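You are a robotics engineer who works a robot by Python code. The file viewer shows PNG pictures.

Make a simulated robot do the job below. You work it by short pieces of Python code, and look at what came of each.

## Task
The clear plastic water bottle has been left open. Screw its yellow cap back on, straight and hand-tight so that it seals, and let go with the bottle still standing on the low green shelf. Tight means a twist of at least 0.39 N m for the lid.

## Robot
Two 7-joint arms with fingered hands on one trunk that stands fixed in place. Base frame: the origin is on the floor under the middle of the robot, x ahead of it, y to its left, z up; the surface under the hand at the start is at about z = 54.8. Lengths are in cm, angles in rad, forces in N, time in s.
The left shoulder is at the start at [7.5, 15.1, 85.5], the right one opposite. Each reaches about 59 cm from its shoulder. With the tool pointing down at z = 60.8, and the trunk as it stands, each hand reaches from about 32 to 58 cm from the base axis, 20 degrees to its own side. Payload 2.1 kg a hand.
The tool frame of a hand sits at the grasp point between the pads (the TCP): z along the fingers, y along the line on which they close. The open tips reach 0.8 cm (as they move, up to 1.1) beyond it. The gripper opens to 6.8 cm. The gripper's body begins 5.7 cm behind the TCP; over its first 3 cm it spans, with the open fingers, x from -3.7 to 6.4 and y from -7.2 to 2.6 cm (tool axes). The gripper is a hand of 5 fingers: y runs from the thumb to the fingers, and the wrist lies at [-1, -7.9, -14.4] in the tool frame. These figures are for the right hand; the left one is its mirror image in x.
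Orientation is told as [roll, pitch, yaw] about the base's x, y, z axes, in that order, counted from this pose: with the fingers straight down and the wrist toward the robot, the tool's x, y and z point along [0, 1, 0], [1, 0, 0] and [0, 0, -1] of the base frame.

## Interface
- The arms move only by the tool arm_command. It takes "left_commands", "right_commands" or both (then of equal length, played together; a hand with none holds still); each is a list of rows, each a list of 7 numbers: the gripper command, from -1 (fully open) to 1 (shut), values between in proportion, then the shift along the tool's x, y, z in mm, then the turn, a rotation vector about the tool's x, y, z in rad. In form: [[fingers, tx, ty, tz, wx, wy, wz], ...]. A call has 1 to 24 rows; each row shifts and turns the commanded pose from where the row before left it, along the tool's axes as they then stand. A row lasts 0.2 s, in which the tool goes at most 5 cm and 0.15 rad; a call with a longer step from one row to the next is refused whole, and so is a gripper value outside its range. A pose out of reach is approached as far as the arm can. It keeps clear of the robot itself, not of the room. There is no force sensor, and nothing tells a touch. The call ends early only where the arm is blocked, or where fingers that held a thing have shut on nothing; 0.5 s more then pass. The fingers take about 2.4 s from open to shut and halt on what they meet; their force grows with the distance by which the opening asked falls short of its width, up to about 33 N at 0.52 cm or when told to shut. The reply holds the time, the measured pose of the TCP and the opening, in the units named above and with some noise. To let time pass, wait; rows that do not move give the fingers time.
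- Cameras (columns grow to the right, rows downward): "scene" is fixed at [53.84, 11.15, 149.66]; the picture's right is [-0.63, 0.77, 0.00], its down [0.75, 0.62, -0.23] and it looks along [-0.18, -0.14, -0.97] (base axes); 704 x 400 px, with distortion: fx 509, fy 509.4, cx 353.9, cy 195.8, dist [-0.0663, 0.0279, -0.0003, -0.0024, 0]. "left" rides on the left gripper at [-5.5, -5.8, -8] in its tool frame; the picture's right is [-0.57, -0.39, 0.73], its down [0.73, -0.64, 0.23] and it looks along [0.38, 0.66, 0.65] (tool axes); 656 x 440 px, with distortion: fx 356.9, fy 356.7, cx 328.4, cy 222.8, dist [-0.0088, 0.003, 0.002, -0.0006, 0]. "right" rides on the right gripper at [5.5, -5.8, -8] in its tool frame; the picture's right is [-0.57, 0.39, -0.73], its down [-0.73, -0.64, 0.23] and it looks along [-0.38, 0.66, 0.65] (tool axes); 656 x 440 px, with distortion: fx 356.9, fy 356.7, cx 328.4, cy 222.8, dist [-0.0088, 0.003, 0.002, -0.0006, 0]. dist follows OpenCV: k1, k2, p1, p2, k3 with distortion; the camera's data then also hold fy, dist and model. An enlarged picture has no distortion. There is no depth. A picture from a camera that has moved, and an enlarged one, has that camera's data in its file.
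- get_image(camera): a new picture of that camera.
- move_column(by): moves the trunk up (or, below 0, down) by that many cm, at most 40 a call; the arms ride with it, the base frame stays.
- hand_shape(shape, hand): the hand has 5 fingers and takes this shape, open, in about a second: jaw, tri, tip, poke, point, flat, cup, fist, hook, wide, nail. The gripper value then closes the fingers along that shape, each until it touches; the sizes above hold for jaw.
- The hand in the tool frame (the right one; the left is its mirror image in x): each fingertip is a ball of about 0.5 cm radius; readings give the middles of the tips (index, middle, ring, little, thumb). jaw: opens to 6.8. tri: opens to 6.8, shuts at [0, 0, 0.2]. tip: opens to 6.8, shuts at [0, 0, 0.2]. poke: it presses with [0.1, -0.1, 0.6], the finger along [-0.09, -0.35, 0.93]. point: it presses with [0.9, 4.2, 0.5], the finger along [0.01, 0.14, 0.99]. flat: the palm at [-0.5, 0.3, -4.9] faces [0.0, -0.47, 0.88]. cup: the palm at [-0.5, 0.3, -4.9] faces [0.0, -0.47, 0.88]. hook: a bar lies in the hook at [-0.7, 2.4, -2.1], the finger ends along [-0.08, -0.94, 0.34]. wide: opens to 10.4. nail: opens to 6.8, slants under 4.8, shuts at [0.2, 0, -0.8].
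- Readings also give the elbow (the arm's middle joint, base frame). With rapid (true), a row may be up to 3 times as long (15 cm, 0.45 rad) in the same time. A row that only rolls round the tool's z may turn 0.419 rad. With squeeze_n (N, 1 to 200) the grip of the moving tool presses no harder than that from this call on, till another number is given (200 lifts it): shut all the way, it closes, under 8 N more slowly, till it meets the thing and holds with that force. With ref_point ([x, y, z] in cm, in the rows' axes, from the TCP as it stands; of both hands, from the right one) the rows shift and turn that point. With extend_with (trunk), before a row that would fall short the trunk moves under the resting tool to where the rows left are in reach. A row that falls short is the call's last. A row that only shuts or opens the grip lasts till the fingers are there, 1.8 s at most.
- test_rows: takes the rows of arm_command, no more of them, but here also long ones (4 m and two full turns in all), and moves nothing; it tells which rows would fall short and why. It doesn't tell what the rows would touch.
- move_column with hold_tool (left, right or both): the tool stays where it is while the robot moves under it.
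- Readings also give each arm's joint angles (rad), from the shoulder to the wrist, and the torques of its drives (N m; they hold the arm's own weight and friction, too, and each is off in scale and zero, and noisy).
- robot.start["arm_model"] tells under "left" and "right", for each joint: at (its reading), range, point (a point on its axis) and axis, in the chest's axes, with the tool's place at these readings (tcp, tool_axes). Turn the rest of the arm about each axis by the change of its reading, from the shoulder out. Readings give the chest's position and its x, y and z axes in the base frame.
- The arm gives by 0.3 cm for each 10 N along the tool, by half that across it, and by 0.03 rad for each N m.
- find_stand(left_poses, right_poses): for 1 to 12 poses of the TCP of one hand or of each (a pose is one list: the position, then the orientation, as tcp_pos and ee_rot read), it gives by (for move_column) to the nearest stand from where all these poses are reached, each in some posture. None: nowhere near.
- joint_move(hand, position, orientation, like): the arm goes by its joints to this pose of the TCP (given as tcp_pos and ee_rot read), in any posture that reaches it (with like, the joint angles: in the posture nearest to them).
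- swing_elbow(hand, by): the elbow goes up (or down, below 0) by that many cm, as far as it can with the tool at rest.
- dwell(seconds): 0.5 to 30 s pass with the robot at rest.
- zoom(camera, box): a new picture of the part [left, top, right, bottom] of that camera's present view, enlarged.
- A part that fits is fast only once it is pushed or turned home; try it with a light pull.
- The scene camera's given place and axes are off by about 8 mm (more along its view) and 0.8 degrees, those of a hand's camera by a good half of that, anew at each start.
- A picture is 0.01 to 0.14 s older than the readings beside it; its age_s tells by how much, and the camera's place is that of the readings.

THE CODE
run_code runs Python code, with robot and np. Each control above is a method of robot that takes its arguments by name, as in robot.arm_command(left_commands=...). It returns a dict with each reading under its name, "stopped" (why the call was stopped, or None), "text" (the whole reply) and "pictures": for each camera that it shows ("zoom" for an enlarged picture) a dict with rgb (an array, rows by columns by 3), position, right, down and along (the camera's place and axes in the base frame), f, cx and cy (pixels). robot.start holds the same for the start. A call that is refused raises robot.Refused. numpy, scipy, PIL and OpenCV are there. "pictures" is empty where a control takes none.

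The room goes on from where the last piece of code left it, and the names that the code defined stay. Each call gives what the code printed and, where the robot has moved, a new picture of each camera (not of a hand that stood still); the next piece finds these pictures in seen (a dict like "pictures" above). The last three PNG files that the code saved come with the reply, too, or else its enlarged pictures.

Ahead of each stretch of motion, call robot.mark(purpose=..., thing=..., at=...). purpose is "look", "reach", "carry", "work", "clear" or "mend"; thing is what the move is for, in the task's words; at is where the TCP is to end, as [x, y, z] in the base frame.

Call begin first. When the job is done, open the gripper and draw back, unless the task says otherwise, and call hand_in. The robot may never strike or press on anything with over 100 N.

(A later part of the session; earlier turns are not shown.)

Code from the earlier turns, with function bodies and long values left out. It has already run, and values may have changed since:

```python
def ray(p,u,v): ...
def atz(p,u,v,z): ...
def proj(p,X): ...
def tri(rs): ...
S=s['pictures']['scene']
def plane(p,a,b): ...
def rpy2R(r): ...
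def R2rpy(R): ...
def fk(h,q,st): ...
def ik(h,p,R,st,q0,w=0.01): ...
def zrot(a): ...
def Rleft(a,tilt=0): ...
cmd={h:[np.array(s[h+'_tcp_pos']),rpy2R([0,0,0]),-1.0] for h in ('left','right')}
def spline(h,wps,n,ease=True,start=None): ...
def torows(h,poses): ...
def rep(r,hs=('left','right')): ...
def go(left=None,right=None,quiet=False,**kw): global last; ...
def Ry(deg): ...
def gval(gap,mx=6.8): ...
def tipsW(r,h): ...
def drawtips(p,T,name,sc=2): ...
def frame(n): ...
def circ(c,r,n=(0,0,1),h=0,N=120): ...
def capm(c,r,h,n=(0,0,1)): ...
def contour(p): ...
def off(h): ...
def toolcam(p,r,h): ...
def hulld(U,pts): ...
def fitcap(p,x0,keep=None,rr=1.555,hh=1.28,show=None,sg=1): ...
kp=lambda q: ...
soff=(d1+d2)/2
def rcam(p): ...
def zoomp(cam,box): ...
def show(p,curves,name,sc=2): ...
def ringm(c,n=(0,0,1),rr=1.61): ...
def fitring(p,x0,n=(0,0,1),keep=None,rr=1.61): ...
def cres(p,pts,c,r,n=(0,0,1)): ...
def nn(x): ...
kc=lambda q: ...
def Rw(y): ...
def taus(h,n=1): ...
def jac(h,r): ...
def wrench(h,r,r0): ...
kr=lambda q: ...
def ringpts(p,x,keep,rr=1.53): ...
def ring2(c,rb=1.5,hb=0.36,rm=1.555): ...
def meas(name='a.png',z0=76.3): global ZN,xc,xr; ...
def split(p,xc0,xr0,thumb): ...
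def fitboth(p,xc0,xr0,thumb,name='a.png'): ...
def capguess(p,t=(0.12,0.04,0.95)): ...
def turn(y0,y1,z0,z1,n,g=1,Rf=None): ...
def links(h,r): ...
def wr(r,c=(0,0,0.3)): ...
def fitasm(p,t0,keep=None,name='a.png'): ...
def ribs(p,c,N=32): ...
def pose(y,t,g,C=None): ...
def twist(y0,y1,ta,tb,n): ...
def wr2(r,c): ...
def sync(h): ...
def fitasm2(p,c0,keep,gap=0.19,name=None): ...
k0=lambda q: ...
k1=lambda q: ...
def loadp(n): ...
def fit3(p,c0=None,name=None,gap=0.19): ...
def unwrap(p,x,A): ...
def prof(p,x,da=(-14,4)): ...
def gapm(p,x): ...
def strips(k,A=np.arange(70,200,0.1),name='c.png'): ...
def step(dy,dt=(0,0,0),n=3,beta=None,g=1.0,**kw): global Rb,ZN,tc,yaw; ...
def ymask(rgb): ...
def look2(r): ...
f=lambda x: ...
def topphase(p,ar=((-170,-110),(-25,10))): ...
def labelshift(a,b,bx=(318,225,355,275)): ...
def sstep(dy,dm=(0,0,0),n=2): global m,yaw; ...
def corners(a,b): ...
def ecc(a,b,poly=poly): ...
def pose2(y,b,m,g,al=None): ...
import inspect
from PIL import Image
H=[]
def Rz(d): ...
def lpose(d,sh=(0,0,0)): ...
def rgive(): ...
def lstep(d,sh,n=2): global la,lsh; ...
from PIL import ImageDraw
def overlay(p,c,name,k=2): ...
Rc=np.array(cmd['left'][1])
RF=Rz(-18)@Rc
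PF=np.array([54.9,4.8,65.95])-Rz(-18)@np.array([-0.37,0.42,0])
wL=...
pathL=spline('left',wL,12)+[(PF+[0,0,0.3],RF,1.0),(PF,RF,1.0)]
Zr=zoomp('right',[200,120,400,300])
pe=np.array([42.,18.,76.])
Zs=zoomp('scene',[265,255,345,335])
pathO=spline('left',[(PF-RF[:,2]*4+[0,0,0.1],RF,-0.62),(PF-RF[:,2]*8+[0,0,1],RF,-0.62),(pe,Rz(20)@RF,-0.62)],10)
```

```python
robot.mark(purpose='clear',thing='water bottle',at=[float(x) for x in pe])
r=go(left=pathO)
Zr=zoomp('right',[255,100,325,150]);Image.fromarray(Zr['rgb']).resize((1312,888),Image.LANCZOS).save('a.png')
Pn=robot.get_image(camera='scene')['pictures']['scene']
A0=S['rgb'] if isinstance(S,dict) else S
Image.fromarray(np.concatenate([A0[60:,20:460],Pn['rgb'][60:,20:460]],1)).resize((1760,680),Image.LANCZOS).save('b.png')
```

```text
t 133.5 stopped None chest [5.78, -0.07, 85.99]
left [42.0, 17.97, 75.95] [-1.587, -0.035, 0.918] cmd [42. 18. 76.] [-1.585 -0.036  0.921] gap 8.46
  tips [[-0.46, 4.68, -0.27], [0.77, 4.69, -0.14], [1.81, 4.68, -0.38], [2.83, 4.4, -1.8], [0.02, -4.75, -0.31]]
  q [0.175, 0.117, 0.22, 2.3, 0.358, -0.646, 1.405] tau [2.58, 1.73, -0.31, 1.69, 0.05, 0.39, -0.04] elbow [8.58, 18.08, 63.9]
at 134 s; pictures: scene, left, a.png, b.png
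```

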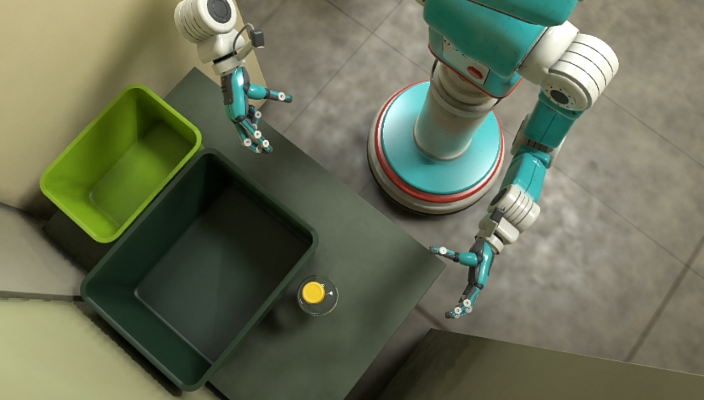

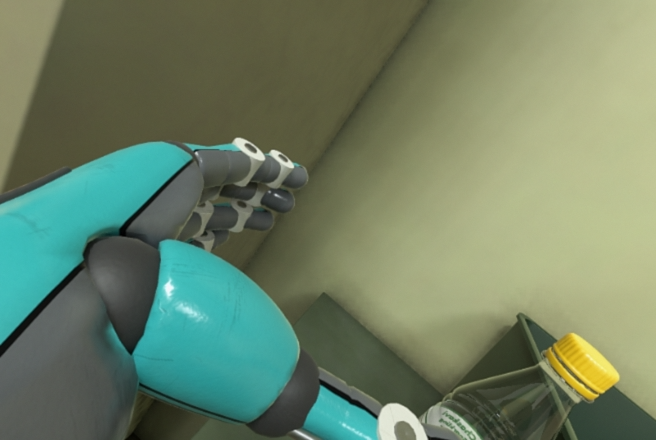

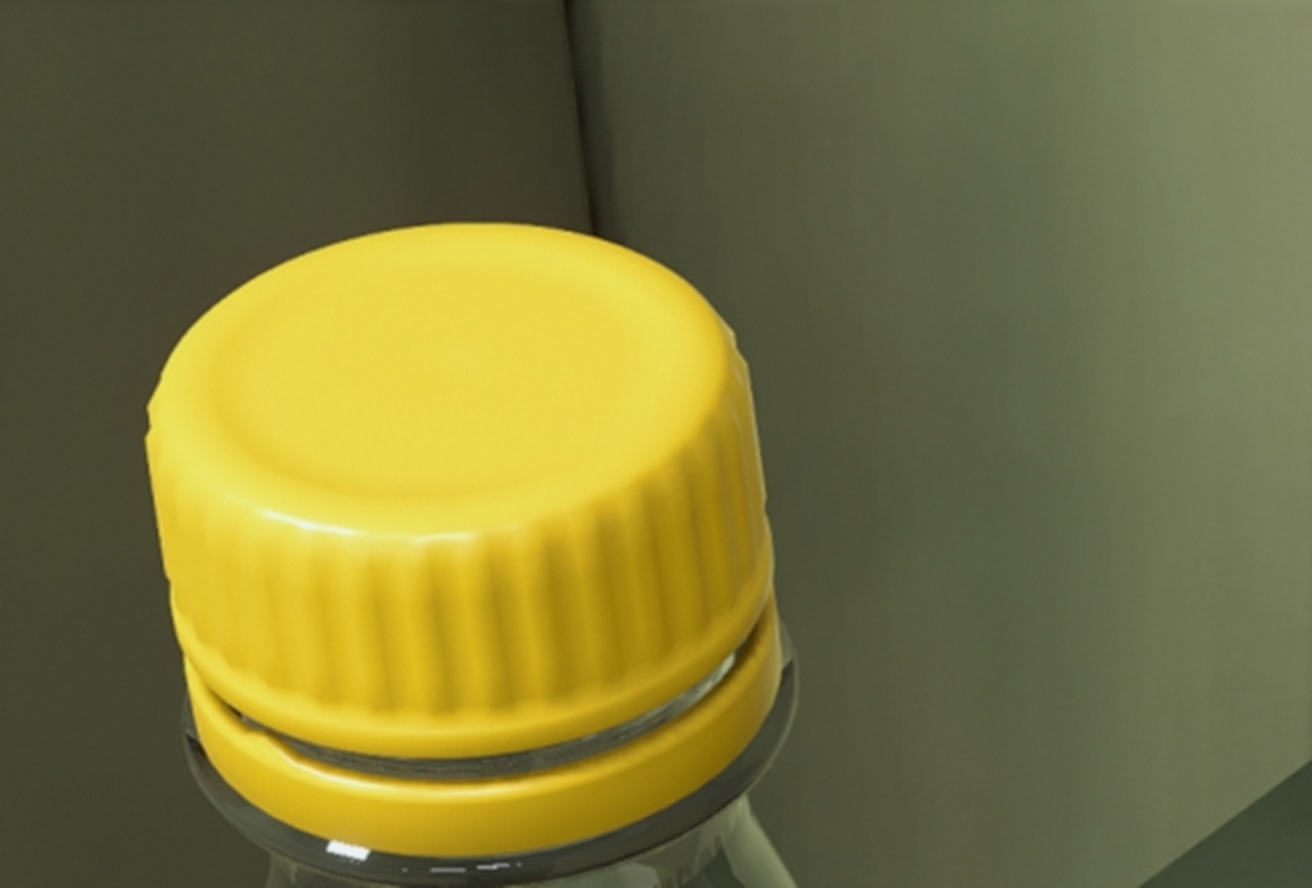

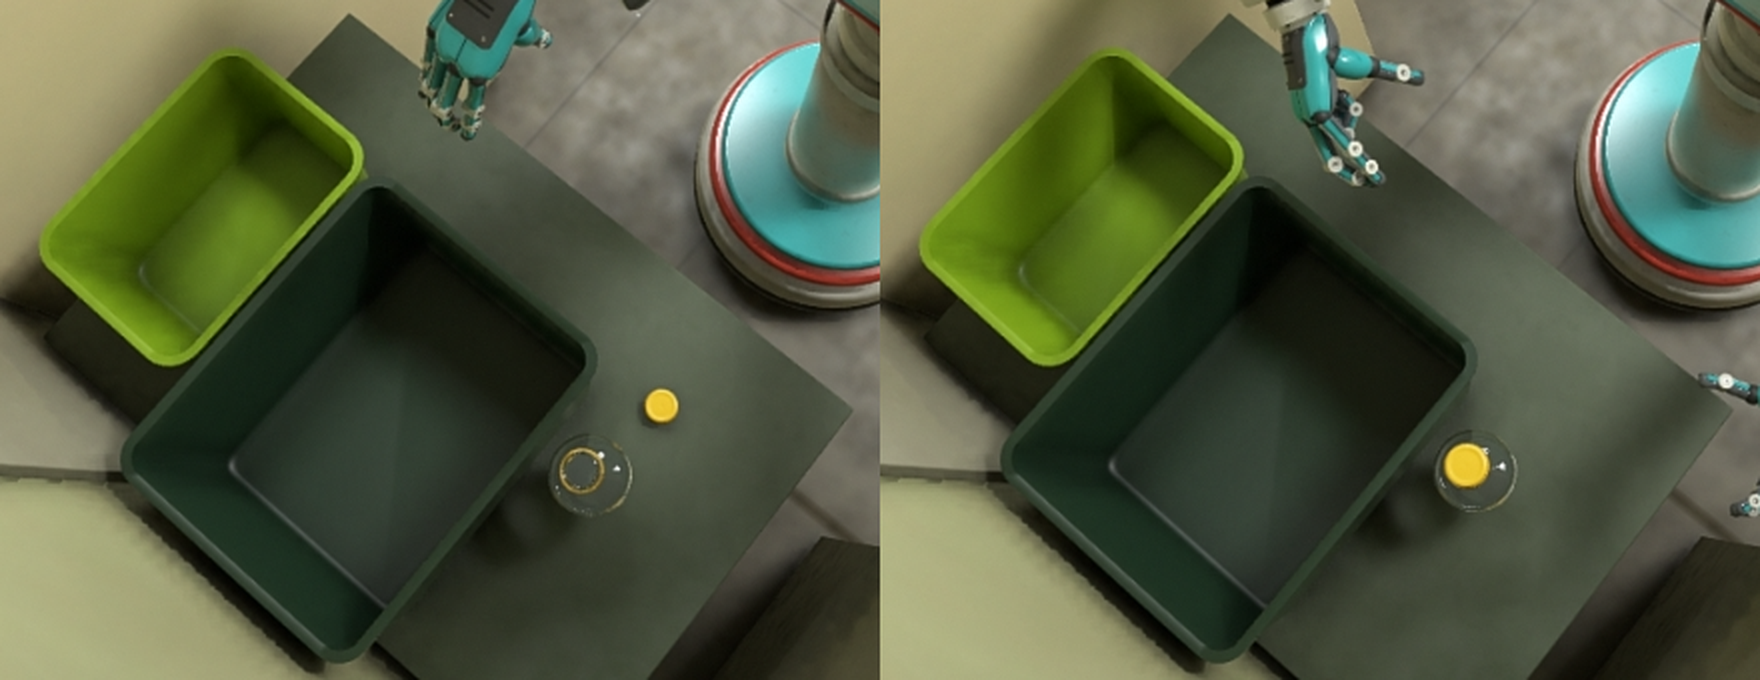

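```python
Zl=zoomp('left',[525,320,635,420]);Image.fromarray(Zl['rgb']).resize((1312,888),Image.LANCZOS).save('a.png')
```

```text
at 134 s; pictures: a.png
```

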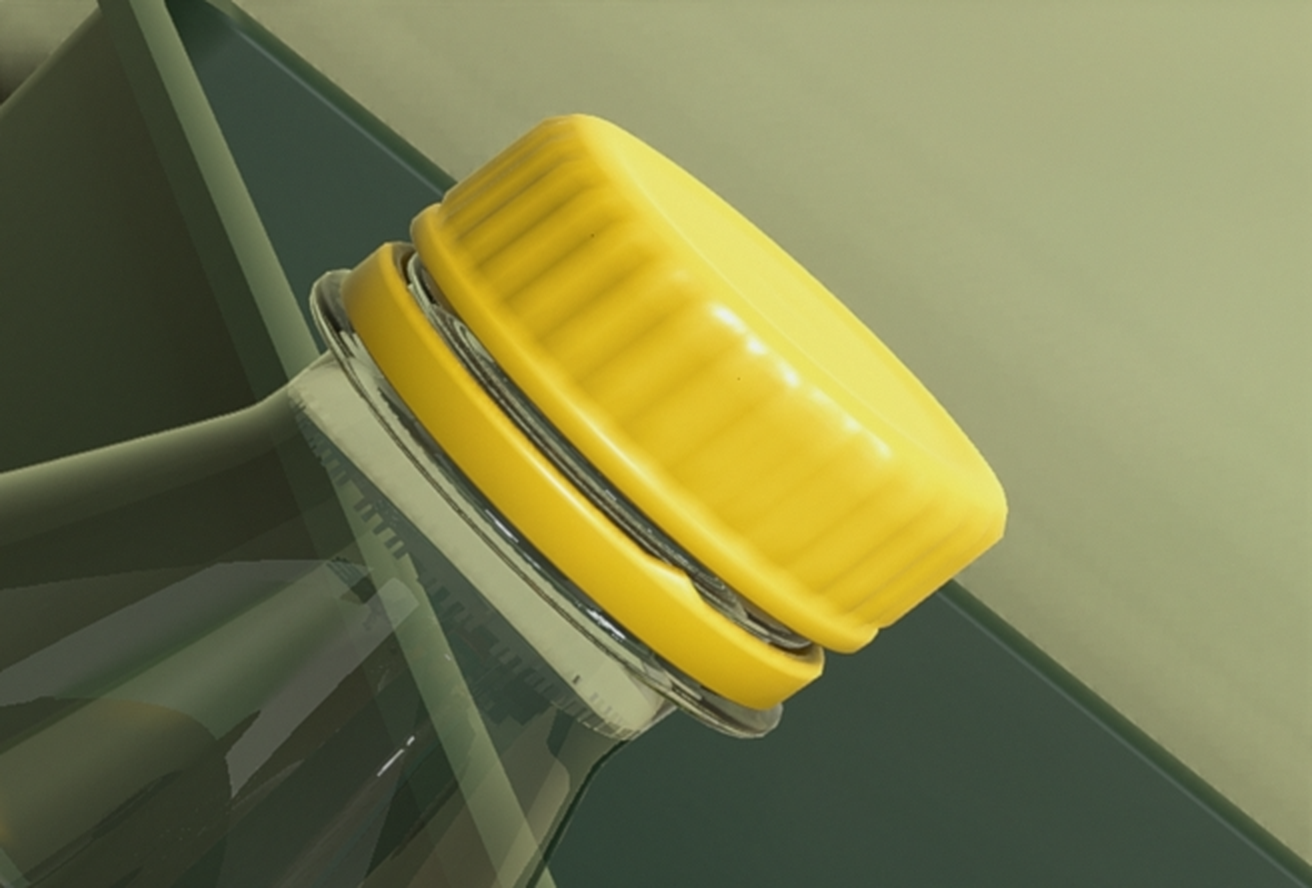

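Request:
hand_in()

```text
Handed in.
```

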